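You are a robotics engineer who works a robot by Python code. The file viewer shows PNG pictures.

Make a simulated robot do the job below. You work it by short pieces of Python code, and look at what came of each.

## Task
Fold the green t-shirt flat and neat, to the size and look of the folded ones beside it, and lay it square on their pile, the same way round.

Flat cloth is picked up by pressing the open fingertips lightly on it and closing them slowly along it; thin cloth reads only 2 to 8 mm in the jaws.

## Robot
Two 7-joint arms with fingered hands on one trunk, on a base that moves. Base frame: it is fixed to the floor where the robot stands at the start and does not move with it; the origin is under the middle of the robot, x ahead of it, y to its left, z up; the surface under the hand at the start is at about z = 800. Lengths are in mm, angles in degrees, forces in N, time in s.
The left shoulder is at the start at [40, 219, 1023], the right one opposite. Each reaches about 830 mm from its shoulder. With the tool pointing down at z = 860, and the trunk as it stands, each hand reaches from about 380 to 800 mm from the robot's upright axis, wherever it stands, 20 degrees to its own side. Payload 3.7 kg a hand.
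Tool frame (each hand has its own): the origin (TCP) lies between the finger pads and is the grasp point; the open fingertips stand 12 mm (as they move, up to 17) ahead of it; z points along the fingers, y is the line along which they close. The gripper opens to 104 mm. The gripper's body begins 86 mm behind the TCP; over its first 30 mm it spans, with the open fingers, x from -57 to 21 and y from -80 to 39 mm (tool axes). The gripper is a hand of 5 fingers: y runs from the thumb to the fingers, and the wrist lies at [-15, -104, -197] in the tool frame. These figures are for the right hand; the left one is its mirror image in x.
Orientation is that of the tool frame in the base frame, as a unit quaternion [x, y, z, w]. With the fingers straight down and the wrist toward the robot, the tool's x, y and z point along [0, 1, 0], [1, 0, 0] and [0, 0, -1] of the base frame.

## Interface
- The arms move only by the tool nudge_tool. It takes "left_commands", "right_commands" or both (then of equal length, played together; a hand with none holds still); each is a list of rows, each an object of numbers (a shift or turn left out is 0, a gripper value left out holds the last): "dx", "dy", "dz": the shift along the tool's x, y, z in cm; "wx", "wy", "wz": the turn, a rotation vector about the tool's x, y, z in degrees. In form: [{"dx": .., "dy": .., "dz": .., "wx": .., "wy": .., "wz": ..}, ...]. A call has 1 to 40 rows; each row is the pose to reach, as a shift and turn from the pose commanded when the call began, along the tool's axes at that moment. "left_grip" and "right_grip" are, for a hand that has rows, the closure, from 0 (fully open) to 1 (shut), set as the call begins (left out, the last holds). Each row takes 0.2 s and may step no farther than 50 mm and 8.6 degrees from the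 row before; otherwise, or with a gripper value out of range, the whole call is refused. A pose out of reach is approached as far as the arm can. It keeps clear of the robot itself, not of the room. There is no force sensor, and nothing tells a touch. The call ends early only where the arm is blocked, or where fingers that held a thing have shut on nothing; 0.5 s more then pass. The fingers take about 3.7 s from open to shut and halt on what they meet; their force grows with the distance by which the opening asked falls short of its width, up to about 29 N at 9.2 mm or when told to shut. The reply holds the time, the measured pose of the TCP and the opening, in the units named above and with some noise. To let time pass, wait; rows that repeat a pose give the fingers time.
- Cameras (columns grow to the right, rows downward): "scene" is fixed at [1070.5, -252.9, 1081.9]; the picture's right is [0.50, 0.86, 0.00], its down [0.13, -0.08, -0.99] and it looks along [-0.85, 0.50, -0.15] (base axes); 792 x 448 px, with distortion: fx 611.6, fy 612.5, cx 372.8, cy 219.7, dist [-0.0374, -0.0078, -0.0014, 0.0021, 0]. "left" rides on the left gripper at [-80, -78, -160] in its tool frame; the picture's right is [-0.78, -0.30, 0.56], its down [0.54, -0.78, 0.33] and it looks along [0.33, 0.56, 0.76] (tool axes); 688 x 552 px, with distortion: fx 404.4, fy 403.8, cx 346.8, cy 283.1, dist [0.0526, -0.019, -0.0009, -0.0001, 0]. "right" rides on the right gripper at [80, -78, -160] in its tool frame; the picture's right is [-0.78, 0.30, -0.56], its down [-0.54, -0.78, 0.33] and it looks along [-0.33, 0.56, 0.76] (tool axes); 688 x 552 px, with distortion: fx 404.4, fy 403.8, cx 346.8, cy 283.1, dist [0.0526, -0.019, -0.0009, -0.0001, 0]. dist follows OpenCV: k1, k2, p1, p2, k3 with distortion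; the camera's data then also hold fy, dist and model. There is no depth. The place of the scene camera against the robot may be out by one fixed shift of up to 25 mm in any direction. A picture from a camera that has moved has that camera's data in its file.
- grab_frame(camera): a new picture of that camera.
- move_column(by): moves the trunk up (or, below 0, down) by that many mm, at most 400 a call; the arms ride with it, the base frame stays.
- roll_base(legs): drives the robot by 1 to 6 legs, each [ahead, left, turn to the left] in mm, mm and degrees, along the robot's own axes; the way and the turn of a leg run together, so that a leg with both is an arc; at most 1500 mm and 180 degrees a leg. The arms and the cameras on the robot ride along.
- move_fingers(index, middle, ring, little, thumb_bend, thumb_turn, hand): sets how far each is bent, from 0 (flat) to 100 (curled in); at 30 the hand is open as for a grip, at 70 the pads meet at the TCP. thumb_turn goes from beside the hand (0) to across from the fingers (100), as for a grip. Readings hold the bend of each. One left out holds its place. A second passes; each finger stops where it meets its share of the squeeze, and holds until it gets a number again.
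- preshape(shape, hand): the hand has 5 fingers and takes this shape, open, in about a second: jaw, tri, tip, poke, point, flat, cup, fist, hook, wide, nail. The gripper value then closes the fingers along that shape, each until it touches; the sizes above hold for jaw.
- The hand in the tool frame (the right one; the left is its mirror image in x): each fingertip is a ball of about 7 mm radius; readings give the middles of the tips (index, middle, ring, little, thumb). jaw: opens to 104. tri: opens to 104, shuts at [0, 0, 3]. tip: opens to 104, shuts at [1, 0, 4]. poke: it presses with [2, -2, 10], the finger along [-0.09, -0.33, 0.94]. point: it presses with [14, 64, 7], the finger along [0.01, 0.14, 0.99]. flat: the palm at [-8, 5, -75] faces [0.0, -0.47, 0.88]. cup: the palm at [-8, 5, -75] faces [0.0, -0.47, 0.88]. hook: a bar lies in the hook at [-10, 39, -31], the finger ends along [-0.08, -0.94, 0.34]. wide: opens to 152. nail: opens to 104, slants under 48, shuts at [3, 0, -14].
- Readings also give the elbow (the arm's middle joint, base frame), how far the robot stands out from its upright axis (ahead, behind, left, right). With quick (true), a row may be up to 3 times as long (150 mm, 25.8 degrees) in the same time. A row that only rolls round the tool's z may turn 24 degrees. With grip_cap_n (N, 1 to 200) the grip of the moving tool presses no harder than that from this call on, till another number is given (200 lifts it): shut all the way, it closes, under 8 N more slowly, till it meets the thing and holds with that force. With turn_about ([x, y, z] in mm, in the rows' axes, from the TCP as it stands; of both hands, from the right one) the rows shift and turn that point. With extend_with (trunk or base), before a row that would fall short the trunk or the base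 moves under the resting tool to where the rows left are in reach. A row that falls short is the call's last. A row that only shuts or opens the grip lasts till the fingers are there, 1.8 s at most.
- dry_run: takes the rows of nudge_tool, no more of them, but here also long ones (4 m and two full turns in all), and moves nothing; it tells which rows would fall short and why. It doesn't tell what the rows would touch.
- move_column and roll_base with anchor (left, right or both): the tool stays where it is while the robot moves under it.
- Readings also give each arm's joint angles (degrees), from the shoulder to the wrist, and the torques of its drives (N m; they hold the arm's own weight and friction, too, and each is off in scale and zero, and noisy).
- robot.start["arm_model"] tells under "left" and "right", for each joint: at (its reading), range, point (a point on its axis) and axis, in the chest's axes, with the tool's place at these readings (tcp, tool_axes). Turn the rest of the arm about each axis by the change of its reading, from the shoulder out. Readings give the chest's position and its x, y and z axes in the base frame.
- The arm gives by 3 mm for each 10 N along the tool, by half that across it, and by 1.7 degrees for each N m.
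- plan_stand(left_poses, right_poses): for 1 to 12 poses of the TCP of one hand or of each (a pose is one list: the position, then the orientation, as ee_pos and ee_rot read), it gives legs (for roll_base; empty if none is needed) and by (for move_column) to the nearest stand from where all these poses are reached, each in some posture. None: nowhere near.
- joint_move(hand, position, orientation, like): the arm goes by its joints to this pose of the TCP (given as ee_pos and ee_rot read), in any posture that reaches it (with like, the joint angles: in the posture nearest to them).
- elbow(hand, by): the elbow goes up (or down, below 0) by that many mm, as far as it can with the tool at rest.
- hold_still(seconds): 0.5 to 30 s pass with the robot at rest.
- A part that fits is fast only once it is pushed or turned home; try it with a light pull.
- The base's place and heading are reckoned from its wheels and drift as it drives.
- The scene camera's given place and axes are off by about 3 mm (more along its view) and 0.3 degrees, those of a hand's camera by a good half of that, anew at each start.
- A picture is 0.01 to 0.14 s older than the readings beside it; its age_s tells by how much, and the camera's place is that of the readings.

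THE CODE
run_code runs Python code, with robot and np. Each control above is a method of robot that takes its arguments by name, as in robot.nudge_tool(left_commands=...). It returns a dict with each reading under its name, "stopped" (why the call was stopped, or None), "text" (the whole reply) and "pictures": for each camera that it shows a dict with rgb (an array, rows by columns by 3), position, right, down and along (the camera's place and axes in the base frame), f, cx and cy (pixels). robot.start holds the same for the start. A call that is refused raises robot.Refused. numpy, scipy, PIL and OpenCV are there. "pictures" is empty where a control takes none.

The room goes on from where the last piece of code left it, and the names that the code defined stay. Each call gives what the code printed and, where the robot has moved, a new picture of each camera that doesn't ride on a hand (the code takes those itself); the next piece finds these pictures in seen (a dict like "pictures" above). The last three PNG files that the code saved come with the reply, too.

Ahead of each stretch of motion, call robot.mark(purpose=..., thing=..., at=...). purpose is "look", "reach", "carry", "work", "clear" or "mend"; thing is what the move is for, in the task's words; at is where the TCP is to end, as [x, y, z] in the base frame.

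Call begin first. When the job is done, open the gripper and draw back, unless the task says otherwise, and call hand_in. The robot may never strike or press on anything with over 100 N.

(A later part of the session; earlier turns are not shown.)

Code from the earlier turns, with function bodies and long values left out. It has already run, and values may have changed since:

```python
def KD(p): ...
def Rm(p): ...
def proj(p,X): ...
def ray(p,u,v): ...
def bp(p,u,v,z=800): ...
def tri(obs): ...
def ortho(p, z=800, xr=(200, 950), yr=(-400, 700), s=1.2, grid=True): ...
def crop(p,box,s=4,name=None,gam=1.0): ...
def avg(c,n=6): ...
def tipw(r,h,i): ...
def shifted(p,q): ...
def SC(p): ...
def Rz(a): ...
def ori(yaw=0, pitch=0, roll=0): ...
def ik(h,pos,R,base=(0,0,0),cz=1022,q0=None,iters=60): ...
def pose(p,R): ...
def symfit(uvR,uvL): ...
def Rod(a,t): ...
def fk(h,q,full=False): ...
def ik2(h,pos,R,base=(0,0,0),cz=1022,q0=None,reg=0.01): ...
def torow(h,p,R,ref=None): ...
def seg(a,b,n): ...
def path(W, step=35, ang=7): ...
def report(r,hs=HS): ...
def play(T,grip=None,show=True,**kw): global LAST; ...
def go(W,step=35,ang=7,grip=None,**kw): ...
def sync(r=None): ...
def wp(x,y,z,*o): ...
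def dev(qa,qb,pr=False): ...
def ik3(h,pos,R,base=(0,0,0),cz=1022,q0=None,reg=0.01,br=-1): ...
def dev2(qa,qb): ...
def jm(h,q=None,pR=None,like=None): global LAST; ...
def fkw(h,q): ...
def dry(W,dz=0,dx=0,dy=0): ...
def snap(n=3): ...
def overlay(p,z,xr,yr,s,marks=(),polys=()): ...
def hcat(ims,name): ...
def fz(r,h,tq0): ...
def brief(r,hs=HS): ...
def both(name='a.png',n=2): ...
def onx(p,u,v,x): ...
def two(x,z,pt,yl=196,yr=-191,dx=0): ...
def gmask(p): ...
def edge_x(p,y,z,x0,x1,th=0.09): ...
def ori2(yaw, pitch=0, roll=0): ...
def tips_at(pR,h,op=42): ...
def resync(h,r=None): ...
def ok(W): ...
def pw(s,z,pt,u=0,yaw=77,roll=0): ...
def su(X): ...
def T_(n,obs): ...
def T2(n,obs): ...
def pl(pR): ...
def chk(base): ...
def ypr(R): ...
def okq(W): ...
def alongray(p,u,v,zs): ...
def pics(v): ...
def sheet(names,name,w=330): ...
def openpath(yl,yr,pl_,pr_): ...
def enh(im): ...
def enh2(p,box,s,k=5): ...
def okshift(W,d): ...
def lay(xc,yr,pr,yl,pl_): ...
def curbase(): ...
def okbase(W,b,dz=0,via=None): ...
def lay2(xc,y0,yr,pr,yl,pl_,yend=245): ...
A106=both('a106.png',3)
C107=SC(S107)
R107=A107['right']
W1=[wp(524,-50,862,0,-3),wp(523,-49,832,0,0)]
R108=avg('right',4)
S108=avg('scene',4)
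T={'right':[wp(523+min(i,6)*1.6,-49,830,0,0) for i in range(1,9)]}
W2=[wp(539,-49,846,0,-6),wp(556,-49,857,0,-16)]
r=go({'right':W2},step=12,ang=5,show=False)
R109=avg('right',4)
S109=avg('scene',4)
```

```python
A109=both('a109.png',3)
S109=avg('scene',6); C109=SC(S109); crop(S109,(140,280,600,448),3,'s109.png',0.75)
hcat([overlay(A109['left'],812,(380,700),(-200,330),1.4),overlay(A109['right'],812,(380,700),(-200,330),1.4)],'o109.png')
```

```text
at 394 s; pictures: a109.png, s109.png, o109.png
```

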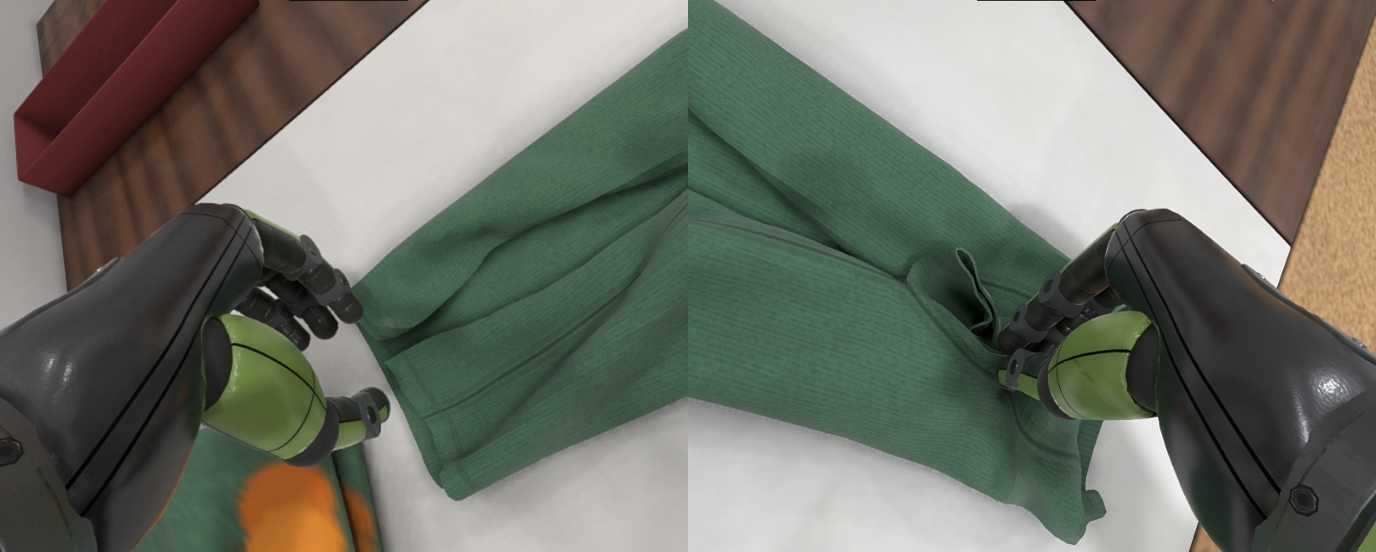

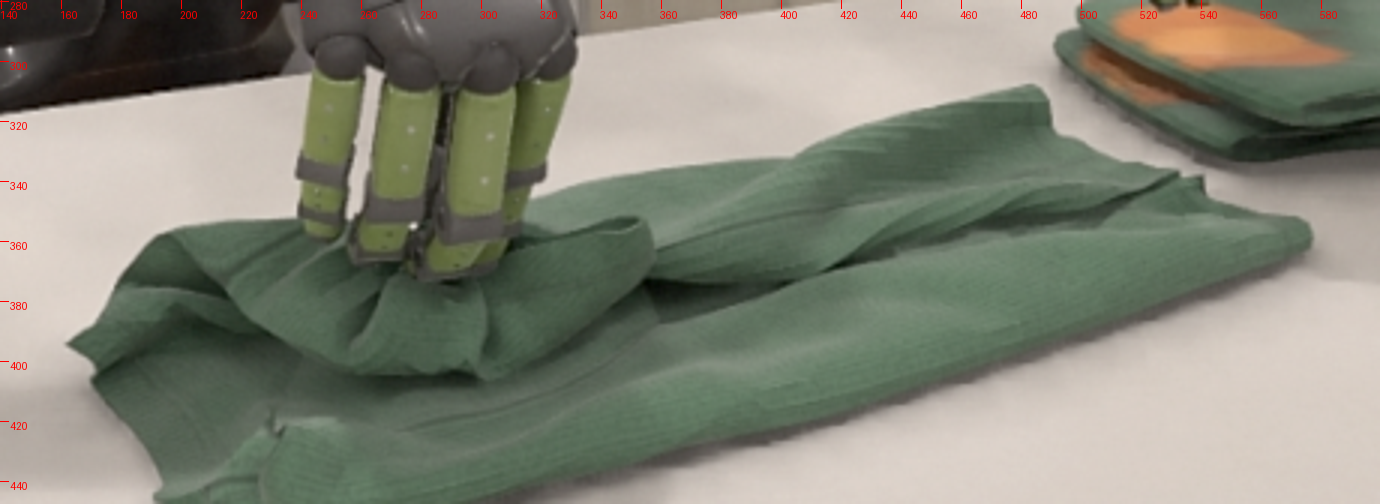

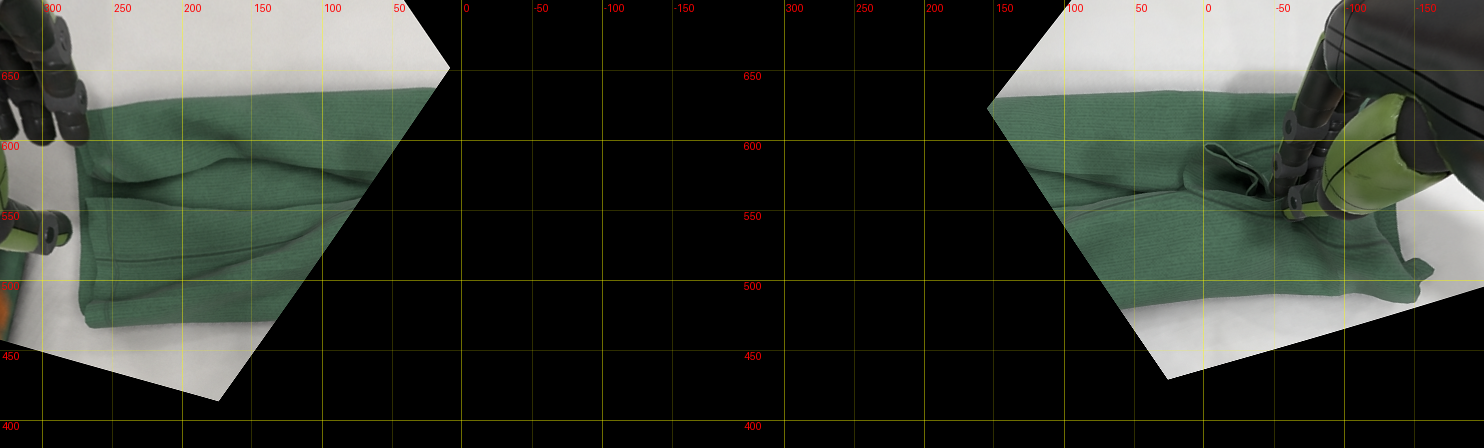

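```python
W=[wp(520,-50,856,0,-8),wp(482,-51,848,0,0)]
print(ok({'right':W}))
r=go({'right':W},step=12,ang=5,show=False); brief(r,['right'])
A110=both('a110.png',3)
S110=avg('scene',6); C110=SC(S110); crop(S110,(140,280,600,448),3,'s110.png',0.75)
hcat([overlay(A110['left'],812,(380,700),(-200,330),1.4),overlay(A110['right'],812,(380,700),(-200,330),1.4)],'o110.png')
```

```text
True
right cmd z 848.0 pos [482.2, -49.9, 849.0] open 0.0 tq [13.28, -0.47, 5.85, -2.58, -0.68, -0.11, 0.0] F [ 11.    7.9 -14.5] tipz [4.8, 4.6, -0.1, -11.7, 3.9]
at 396 s; pictures: scene, a110.png, s110.png, o110.png
```

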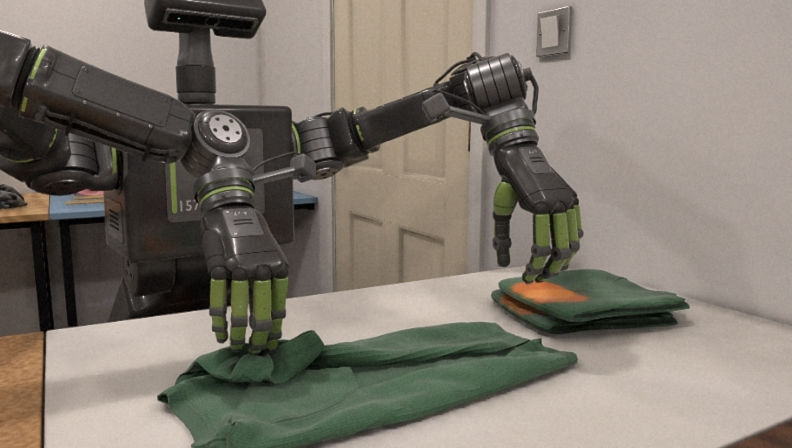

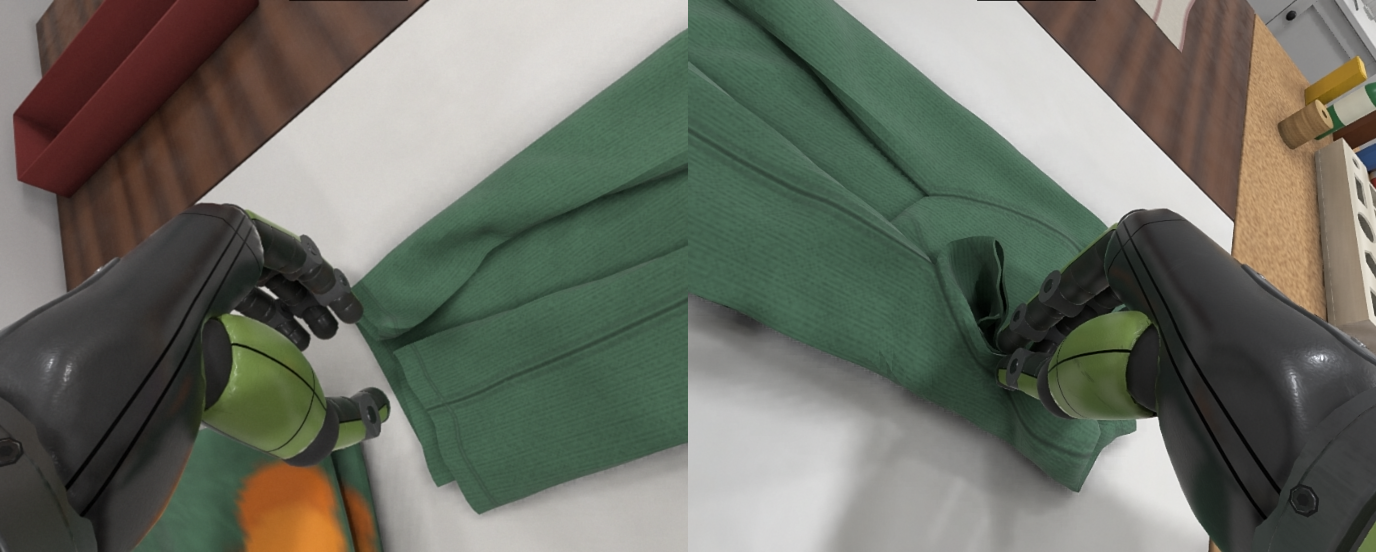

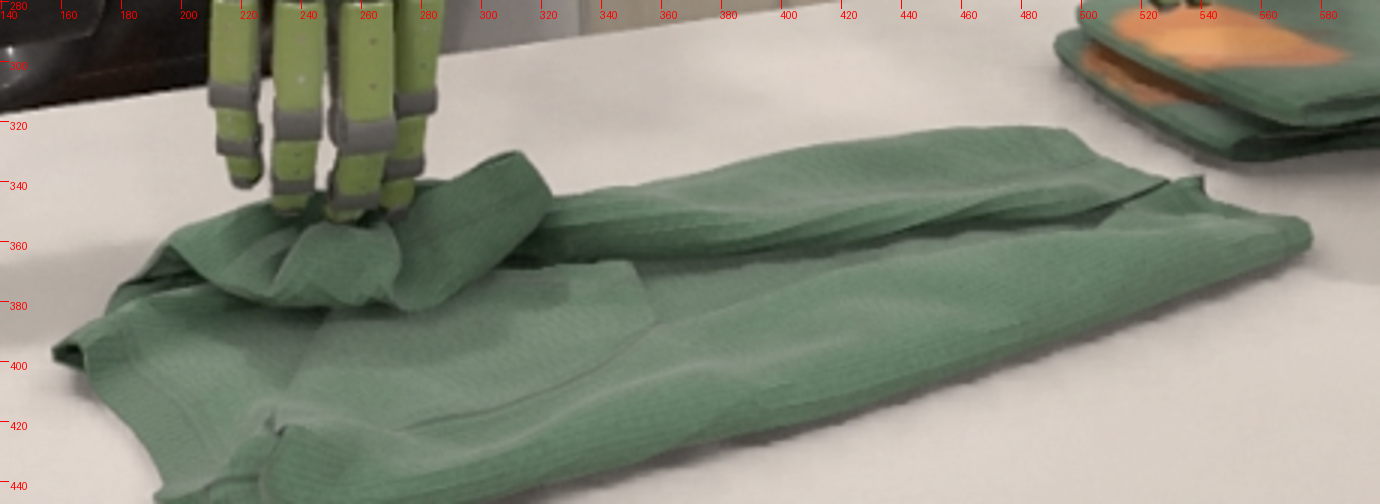

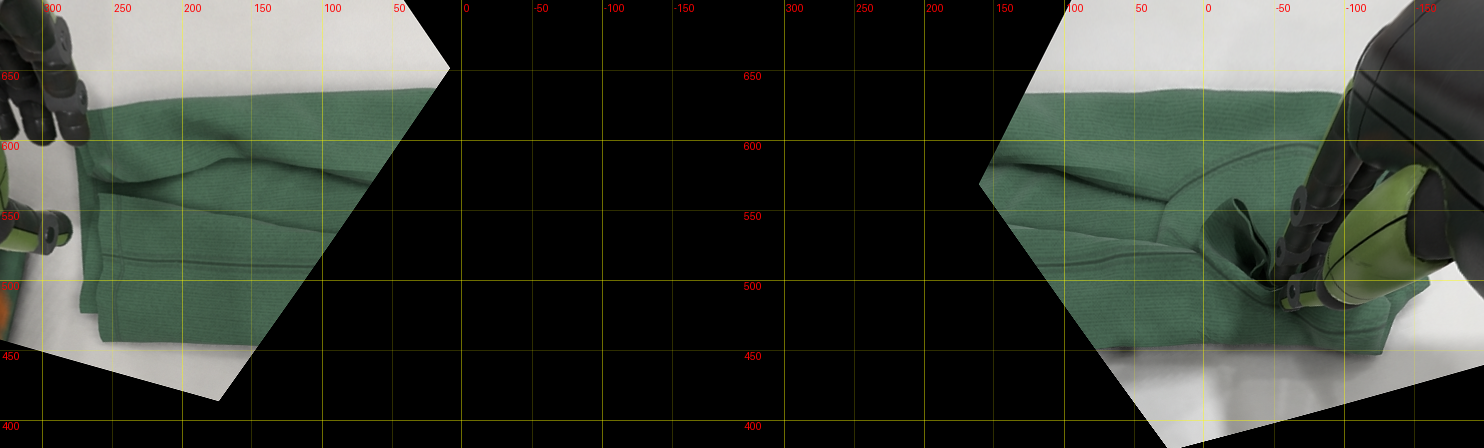

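```python
W=[wp(496,-51,841,0,-6),wp(506,-51,833,0,-10)]
r=go({'right':W},step=9,ang=5,show=False)
T={'right':[wp(506+3*i,-51,833+1.6*i,0,-10) for i in range(1,7)]}
r=play(T,grip=0.68,show=False); brief(r,['right'])
A111=both('a111.png',3)
S111=avg('scene',6); C111=SC(S111); crop(S111,(140,280,600,448),3,'s111.png',0.75)
hcat([overlay(A111['left'],812,(380,700),(-200,330),1.4),overlay(A111['right'],812,(380,700),(-200,330),1.4)],'o111.png')
```

```text
right cmd z 842.6 pos [524.1, -50.4, 843.3] open 35.1 tq [15.3, 0.53, 5.9, -2.34, -0.73, -0.37, 0.04] F [ 7.7  4.1 -8.7] tipz [4.3, 3.2, 1.9, -11.8, 3.0]
at 399 s; pictures: scene, a111.png, s111.png, o111.png
```

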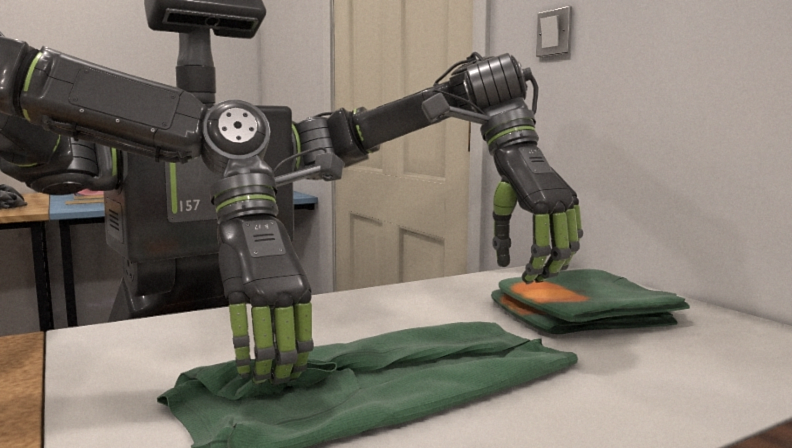

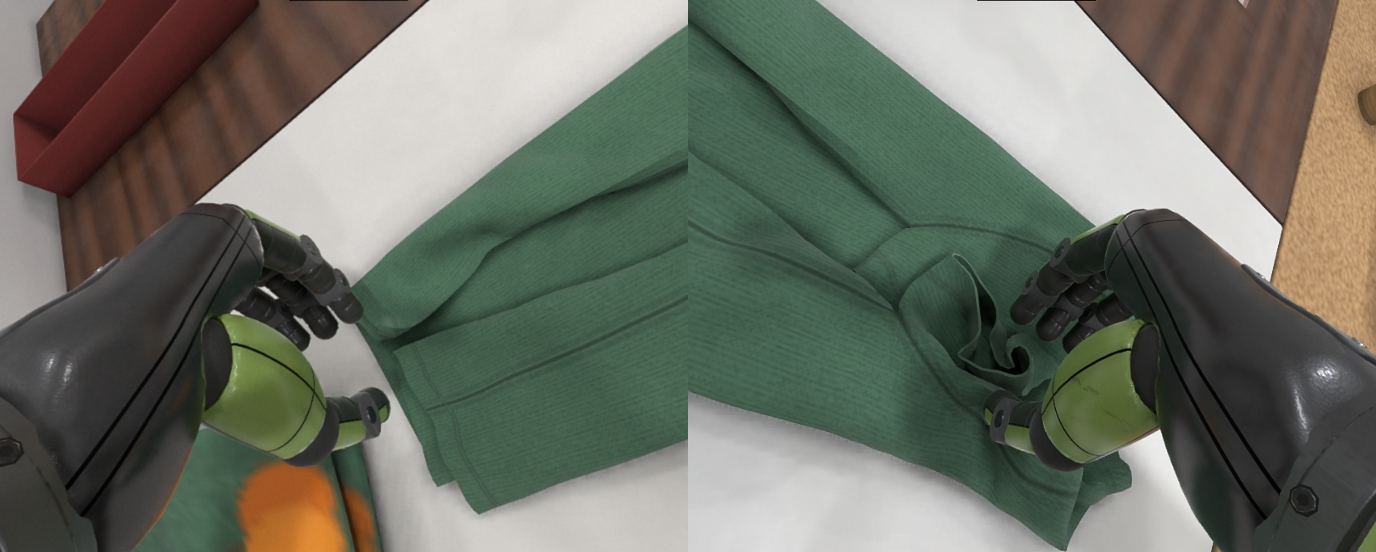

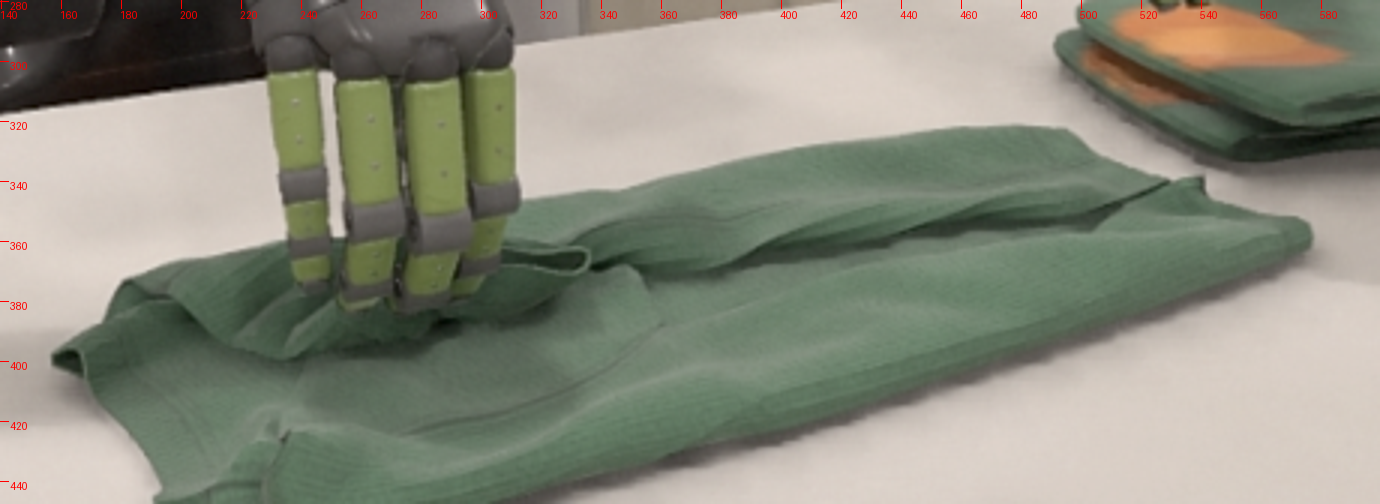

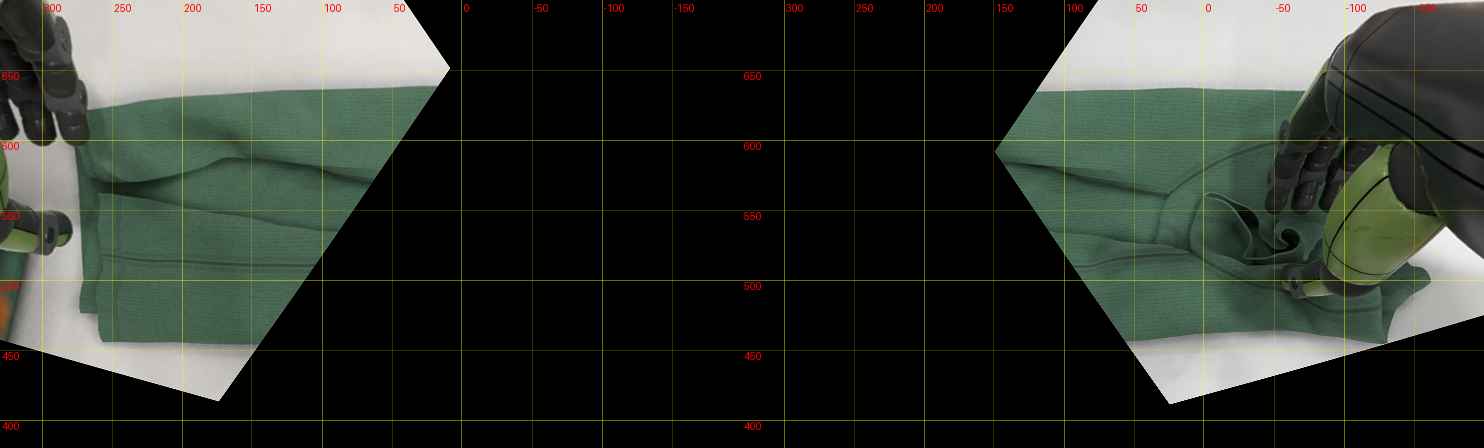

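```python
r=go({'right':[wp(530,-50,882,0,-6)]},step=14,show=False)
R112=avg('right',6); S112=avg('scene',8); C112=SC(S112)
crop(R112,(170,230,400,470),5,'c112.png',0.62)
crop(S112,(170,330,370,430),6.8,'s112.png',0.65)
```

```text
at 400 s; pictures: scene, c112.png, s112.png
```

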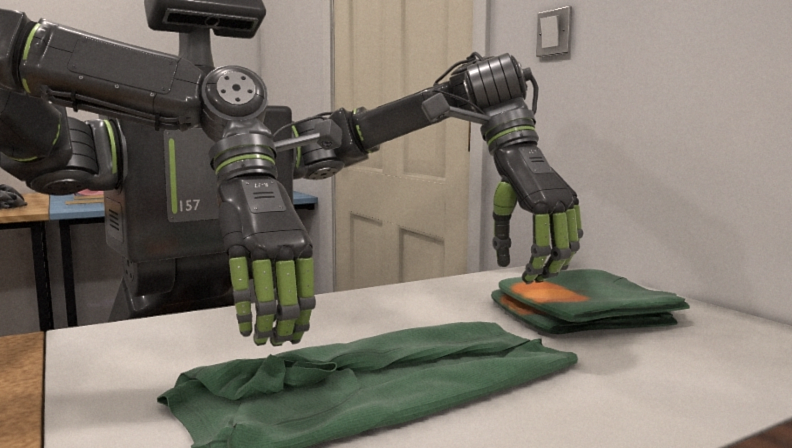

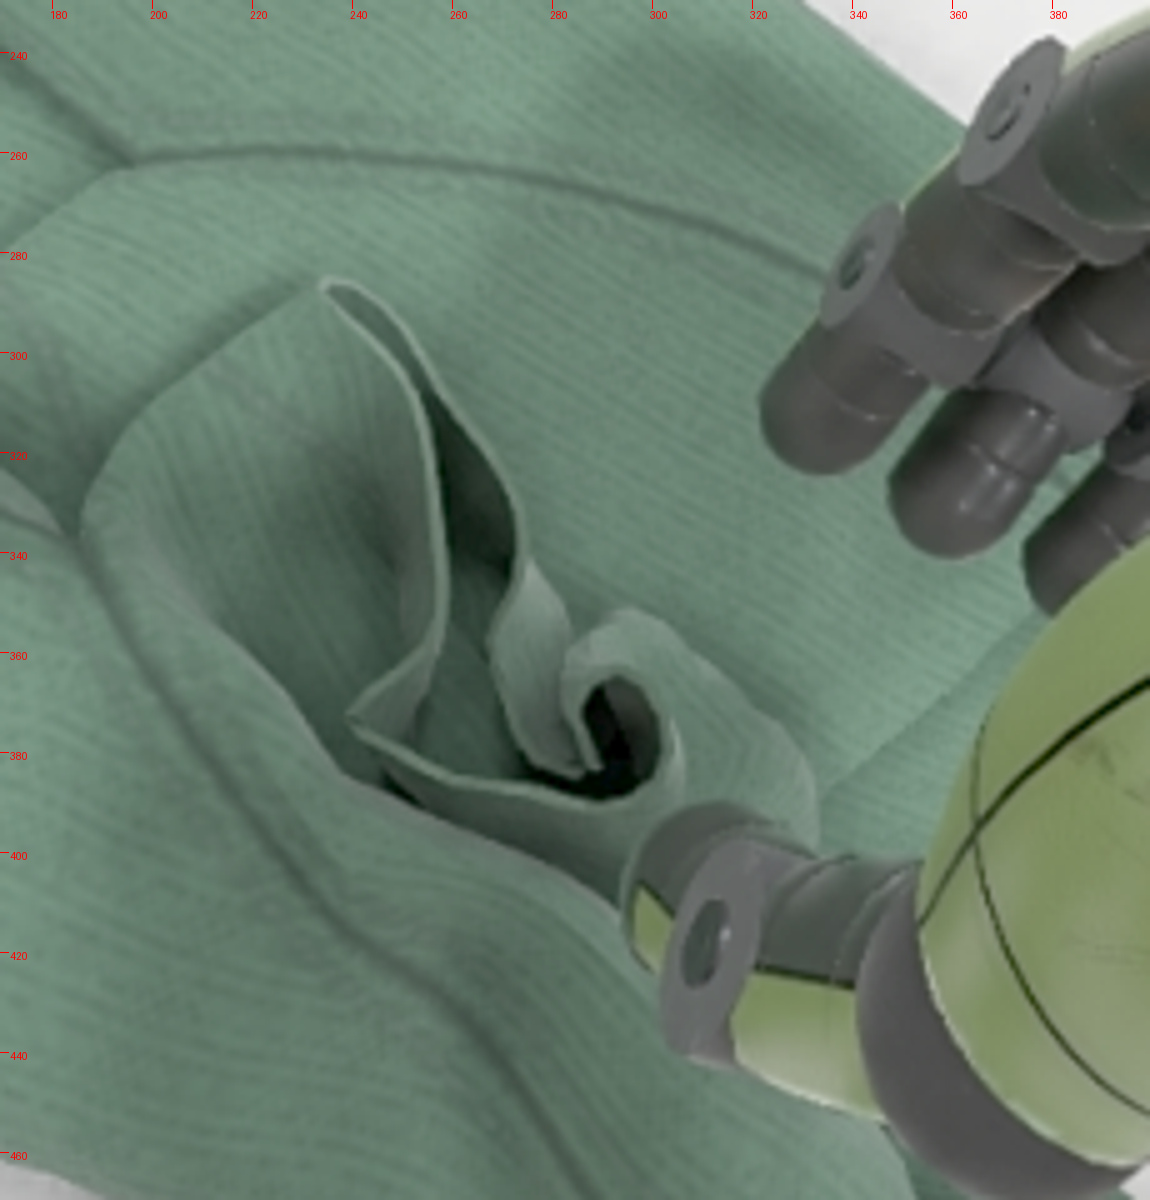

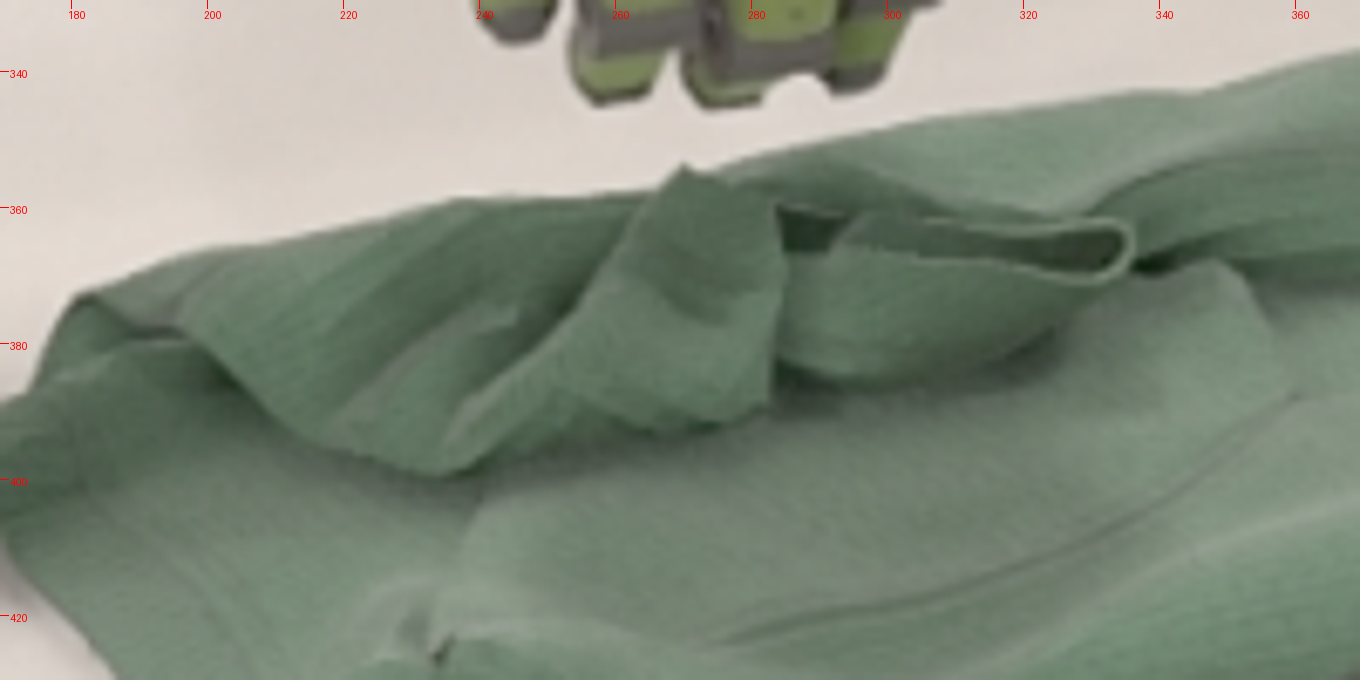

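```python
for n,a,b in [('lower cuff corner',(234,287),(335,364)),('top corner',(300,388),(270,354)),('top corner b',(292,391),(270,354)),('curl',(293,365),(284,368)),('crease',(296,353),(283,388)),('top-edge fold',(332,388),(236,398))]:
    X,e=tri([(R112,*a),(C112,*b)]); print(n,X.round(0),e)
crop(A111['right'],(200,230,430,470),4,'c111.png',0.62)
for uv in [(237,360),(260,358),(200,366)]:
    print(uv,[(x,onx(C112,*uv,x).round(0).tolist()) for x in (485,500)])
```

```text
lower cuff corner [551.   3. 834.] [array([-0.1, -0.2]), array([-0.1,  0. ])]
top corner [518. -53. 844.] [array([-0.1, -0.1]), array([-0.1, -0. ])]
top corner b [515. -51. 842.] [array([0.9, 1.1]), array([0.7, 0.2])]
curl [531. -46. 833.] [array([-2.5, -3.2]), array([-2.3, -0.4])]
crease [543. -51. 817.] [array([-1.4, -1.8]), array([-1.4, -0.2])]
top-edge fold [535. -91. 812.] [array([3.7, 4.2]), array([3.6, 1. ])]
(237, 360) [(485, [485.0, -77.0, 830.0]), (500, [500.0, -82.0, 837.0])]
(260, 358) [(485, [485.0, -52.0, 828.0]), (500, [500.0, -57.0, 834.0])]
(200, 366) [(485, [485.0, -115.0, 832.0]), (500, [500.0, -119.0, 838.0])]
at 400 s; pictures: c111.png
```

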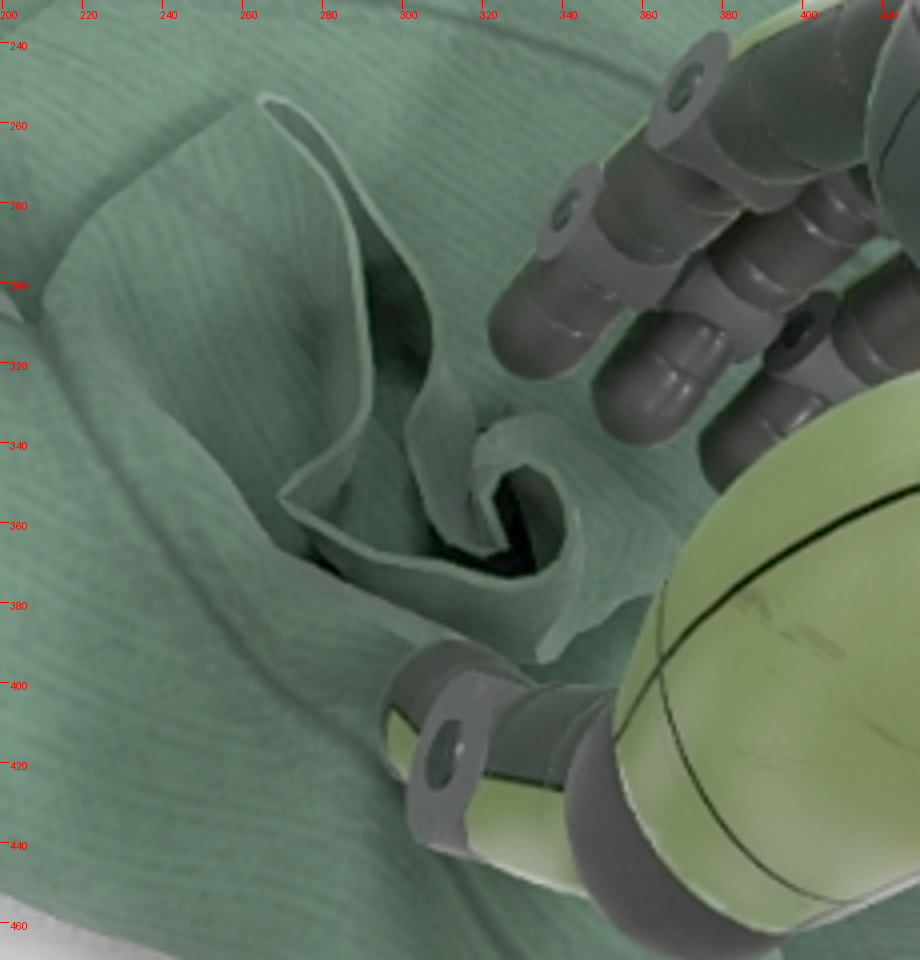

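```python
W=[wp(522,-51,860,0,-12),wp(522,-51,843,0,-15)]
print(ok({'right':W}))
r=go({'right':W},step=[12,9],grip=0.76,show=False); brief(r,['right'])
R113=avg('right',3)
T={'right':[wp(525,-51,841,0,-15),wp(528,-51,838,0,-15),wp(530,-51,836,0,-15)]+[wp(531,-51,835,0,-15)]*4}
r=play(T,grip=1.0,show=False); brief(r,['right'])
R114=avg('right',3)
r=go({'right':[wp(546,-51,850,0,-19)]},step=11,show=False)
R115=avg('right',3); S115=avg('scene',5)
hcat([crop(R,(170,230,430,540),1.8,None,0.62) for R in (R113,R114,R115)],'c115.png')
crop(S115,(140,280,600,448),3,'s115.png',0.75)
```

```text
True
right cmd z 843.0 pos [522.2, -50.2, 843.2] open 23.1 tq [15.13, -0.11, 5.96, -2.73, -0.63, -0.37, 0.13] F [ 8.3  5.1 -9.4] tipz [4.2, 4.0, 0.4, -11.3, 3.1]
right cmd z 835.0 pos [531.3, -50.7, 835.6] open 0.0 tq [16.35, 0.62, 6.36, -2.37, -0.52, -0.29, 0.0] F [ 6.   3.3 -6.1] tipz [4.7, 5.5, -0.2, -11.2, 0.7]
at 405 s; pictures: scene, c115.png, s115.png
```

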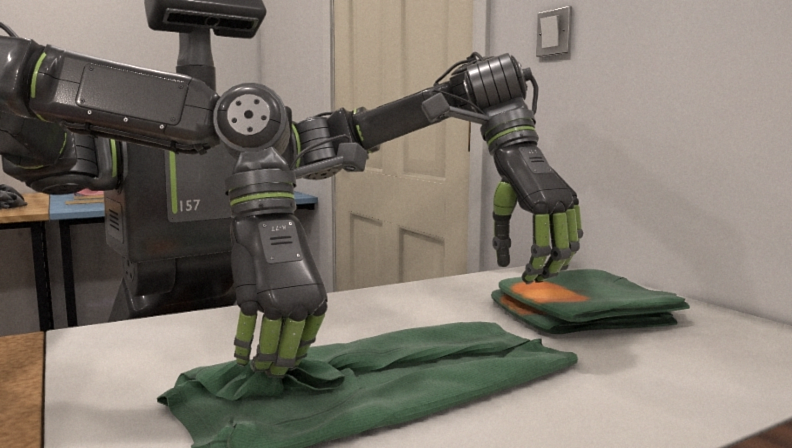

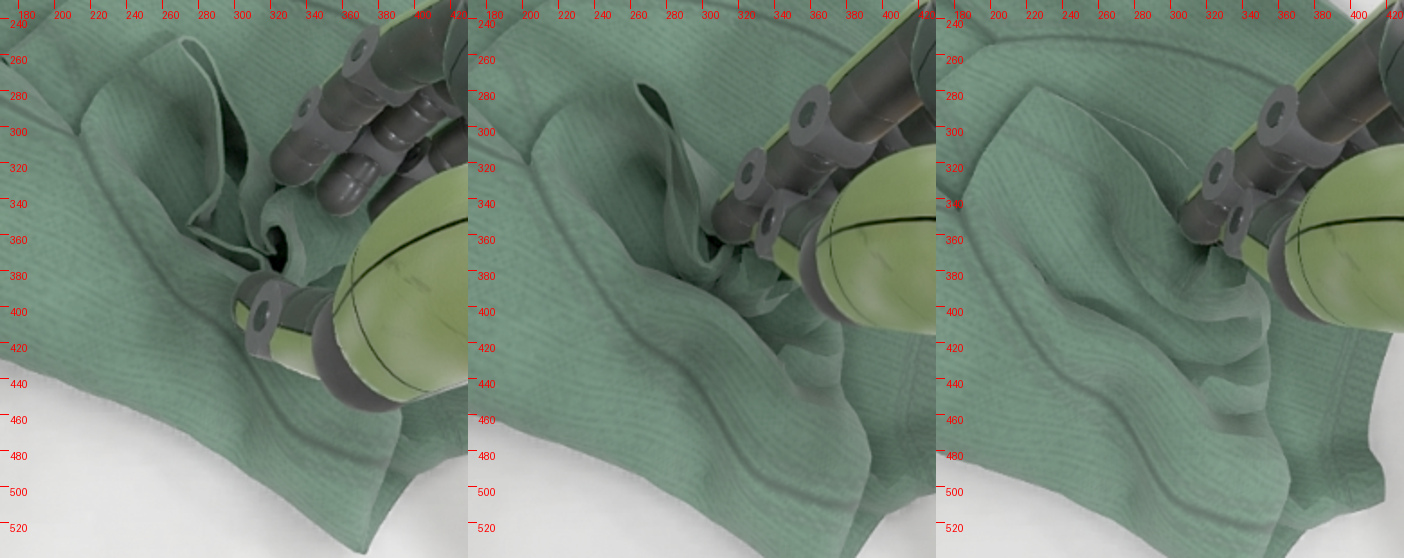

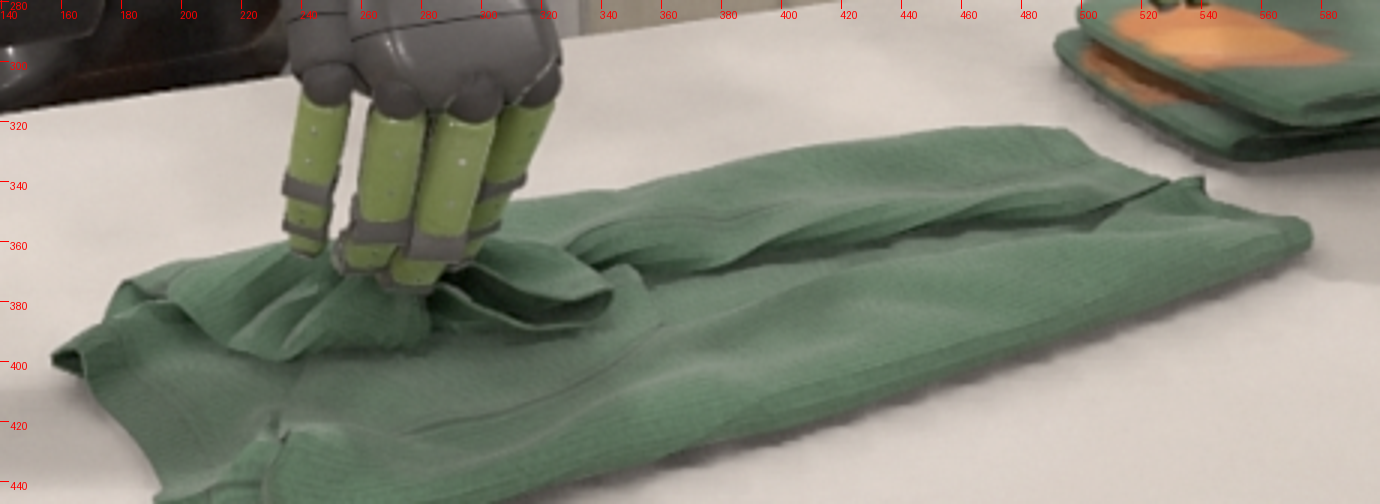

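```python
r=go({'right':[wp(566,-50,852,0,-26),wp(582,-49,847,0,-32)]},step=10,ang=4,show=False); brief(r,['right'])
R116=avg('right',3); S116=avg('scene',5)
hcat([crop(R116,(100,200,460,552),1.8,None,0.62),overlay(R116,812,(400,680),(-200,130),2)],'c116.png')
crop(S116,(140,280,600,448),3,'s116.png',0.75)
```

```text
right cmd z 847.0 pos [582.3, -48.2, 846.9] open 0.0 tq [18.71, 0.3, 5.4, -2.16, -0.29, -0.36, -0.01] F [ 2.4  1.  -1.6] tipz [2.9, 5.5, -0.2, -11.2, 0.9]
at 406 s; pictures: scene, c116.png, s116.png
```

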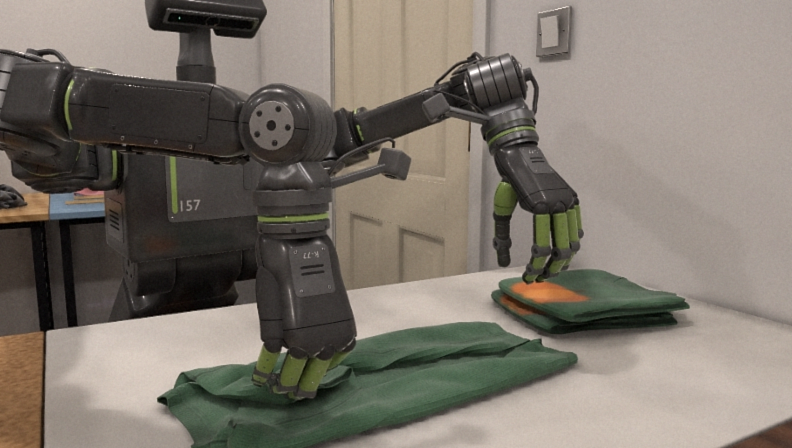

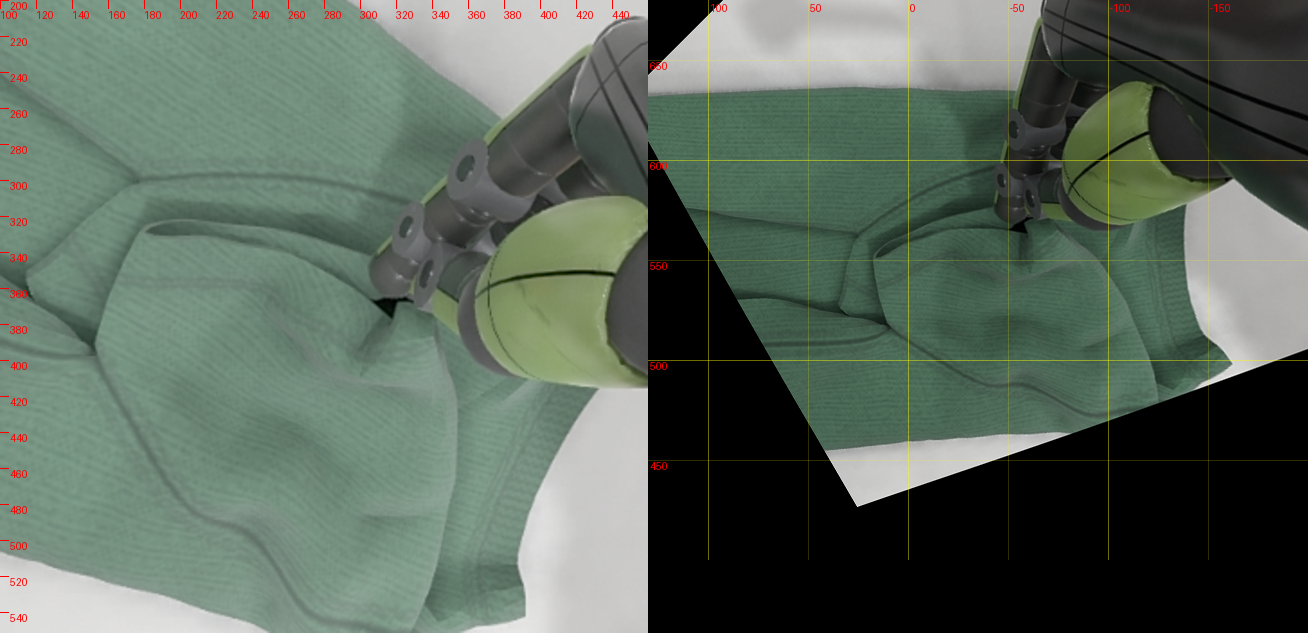

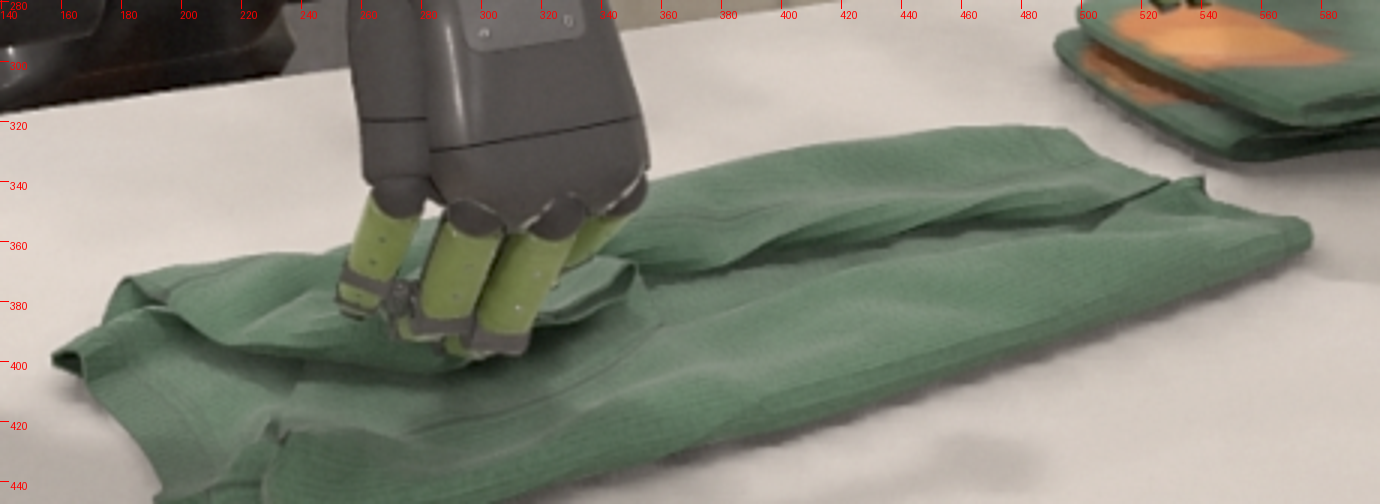

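```python
W=[wp(597,-50,840,0,-32)]
print(ok({'right':W+[wp(603,-50,849,0,-27),wp(606,-50,870,0,-20)]}))
r=go({'right':W},step=6,ang=4,show=False); brief(r,['right'])
R117=avg('right',3)
hcat([crop(R117,(100,200,460,552),1.8,None,0.62),overlay(R117,812,(400,680),(-200,130),2)],'c117.png')
```

```text
True
right cmd z 840.0 pos [597.5, -50.0, 840.3] open 0.0 tq [18.99, 0.53, 4.7, -1.96, -0.23, -0.33, 0.04] F [ 1.5  0.1 -1.3] tipz [2.9, 5.5, -0.2, -11.2, 0.9]
at 407 s; pictures: scene, c117.png
```

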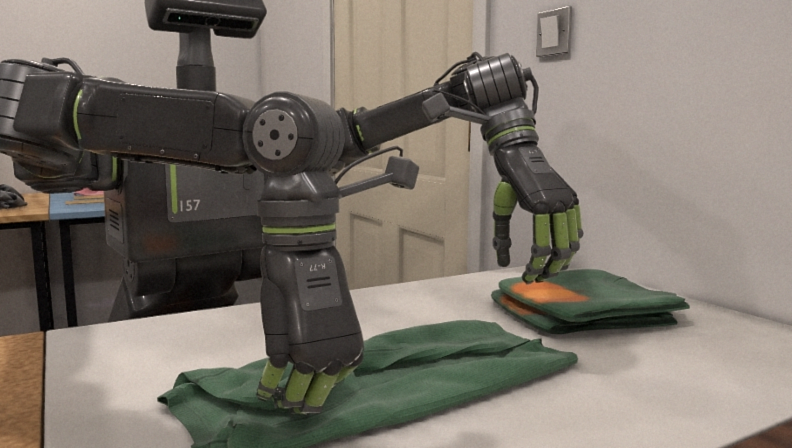

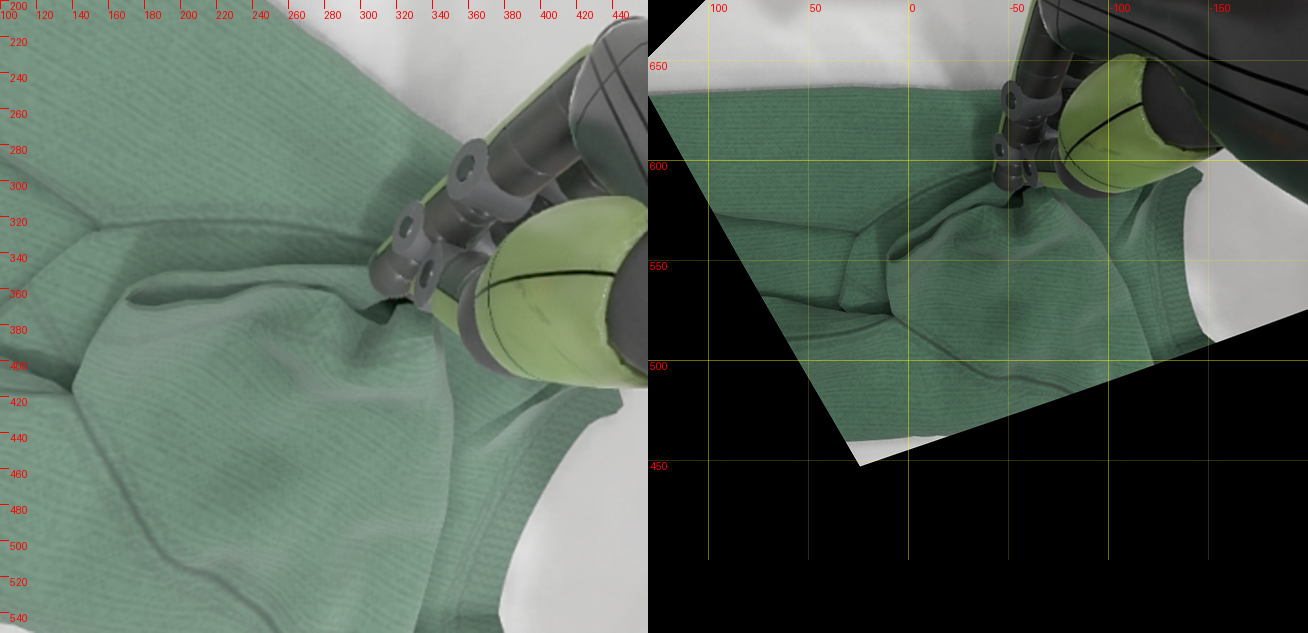

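```python
T={'right':[wp(602,-50,841,0,-32)]}
r=play(T,show=False)
T={'right':[wp(602+0.6*i,-50,841+1.7*i,0,-32+i) for i in range(1,7)]}
r=play(T,grip=0.7,show=False)
robot.mark(purpose='clear',thing='green t-shirt',at=[545,-60,950])
W={'right':[wp(610,-50,870,0,-20),wp(545,-60,950,0,-8)],'left':[wp(545,240,915,0,-10),wp(540,225,950,0,-8)]}
print(ok(W))
r=go(W,step=[12,26],grip=0.6,show=False); brief(r)
A118=both('a118.png',4)
S118=avg('scene',8); C118=SC(S118); crop(S118,(140,280,700,448),2.6,'s118.png',0.75)
hcat([overlay(A118['left'],812,(380,700),(-200,330),1.4),overlay(A118['right'],812,(380,700),(-200,330),1.4)],'o118.png')
```

```text
True
left cmd z 950.0 pos [539.9, 224.8, 950.5] open 40.3 tq [17.17, -0.95, 10.01, -2.18, -0.42, 0.41, -0.05] F [ 4.5 -3.7 -5.8] tipz [4.4, 4.1, 1.4, -11.6, 3.0]
right cmd z 950.0 pos [544.4, -59.3, 950.4] open 38.8 tq [15.19, -0.13, 5.94, -3.38, -0.73, -0.5, 0.04] F [11.   4.9 -7.3] tipz [4.1, 3.7, -0.3, -12.5, 3.7]
at 411 s; pictures: scene, a118.png, s118.png, o118.png
```

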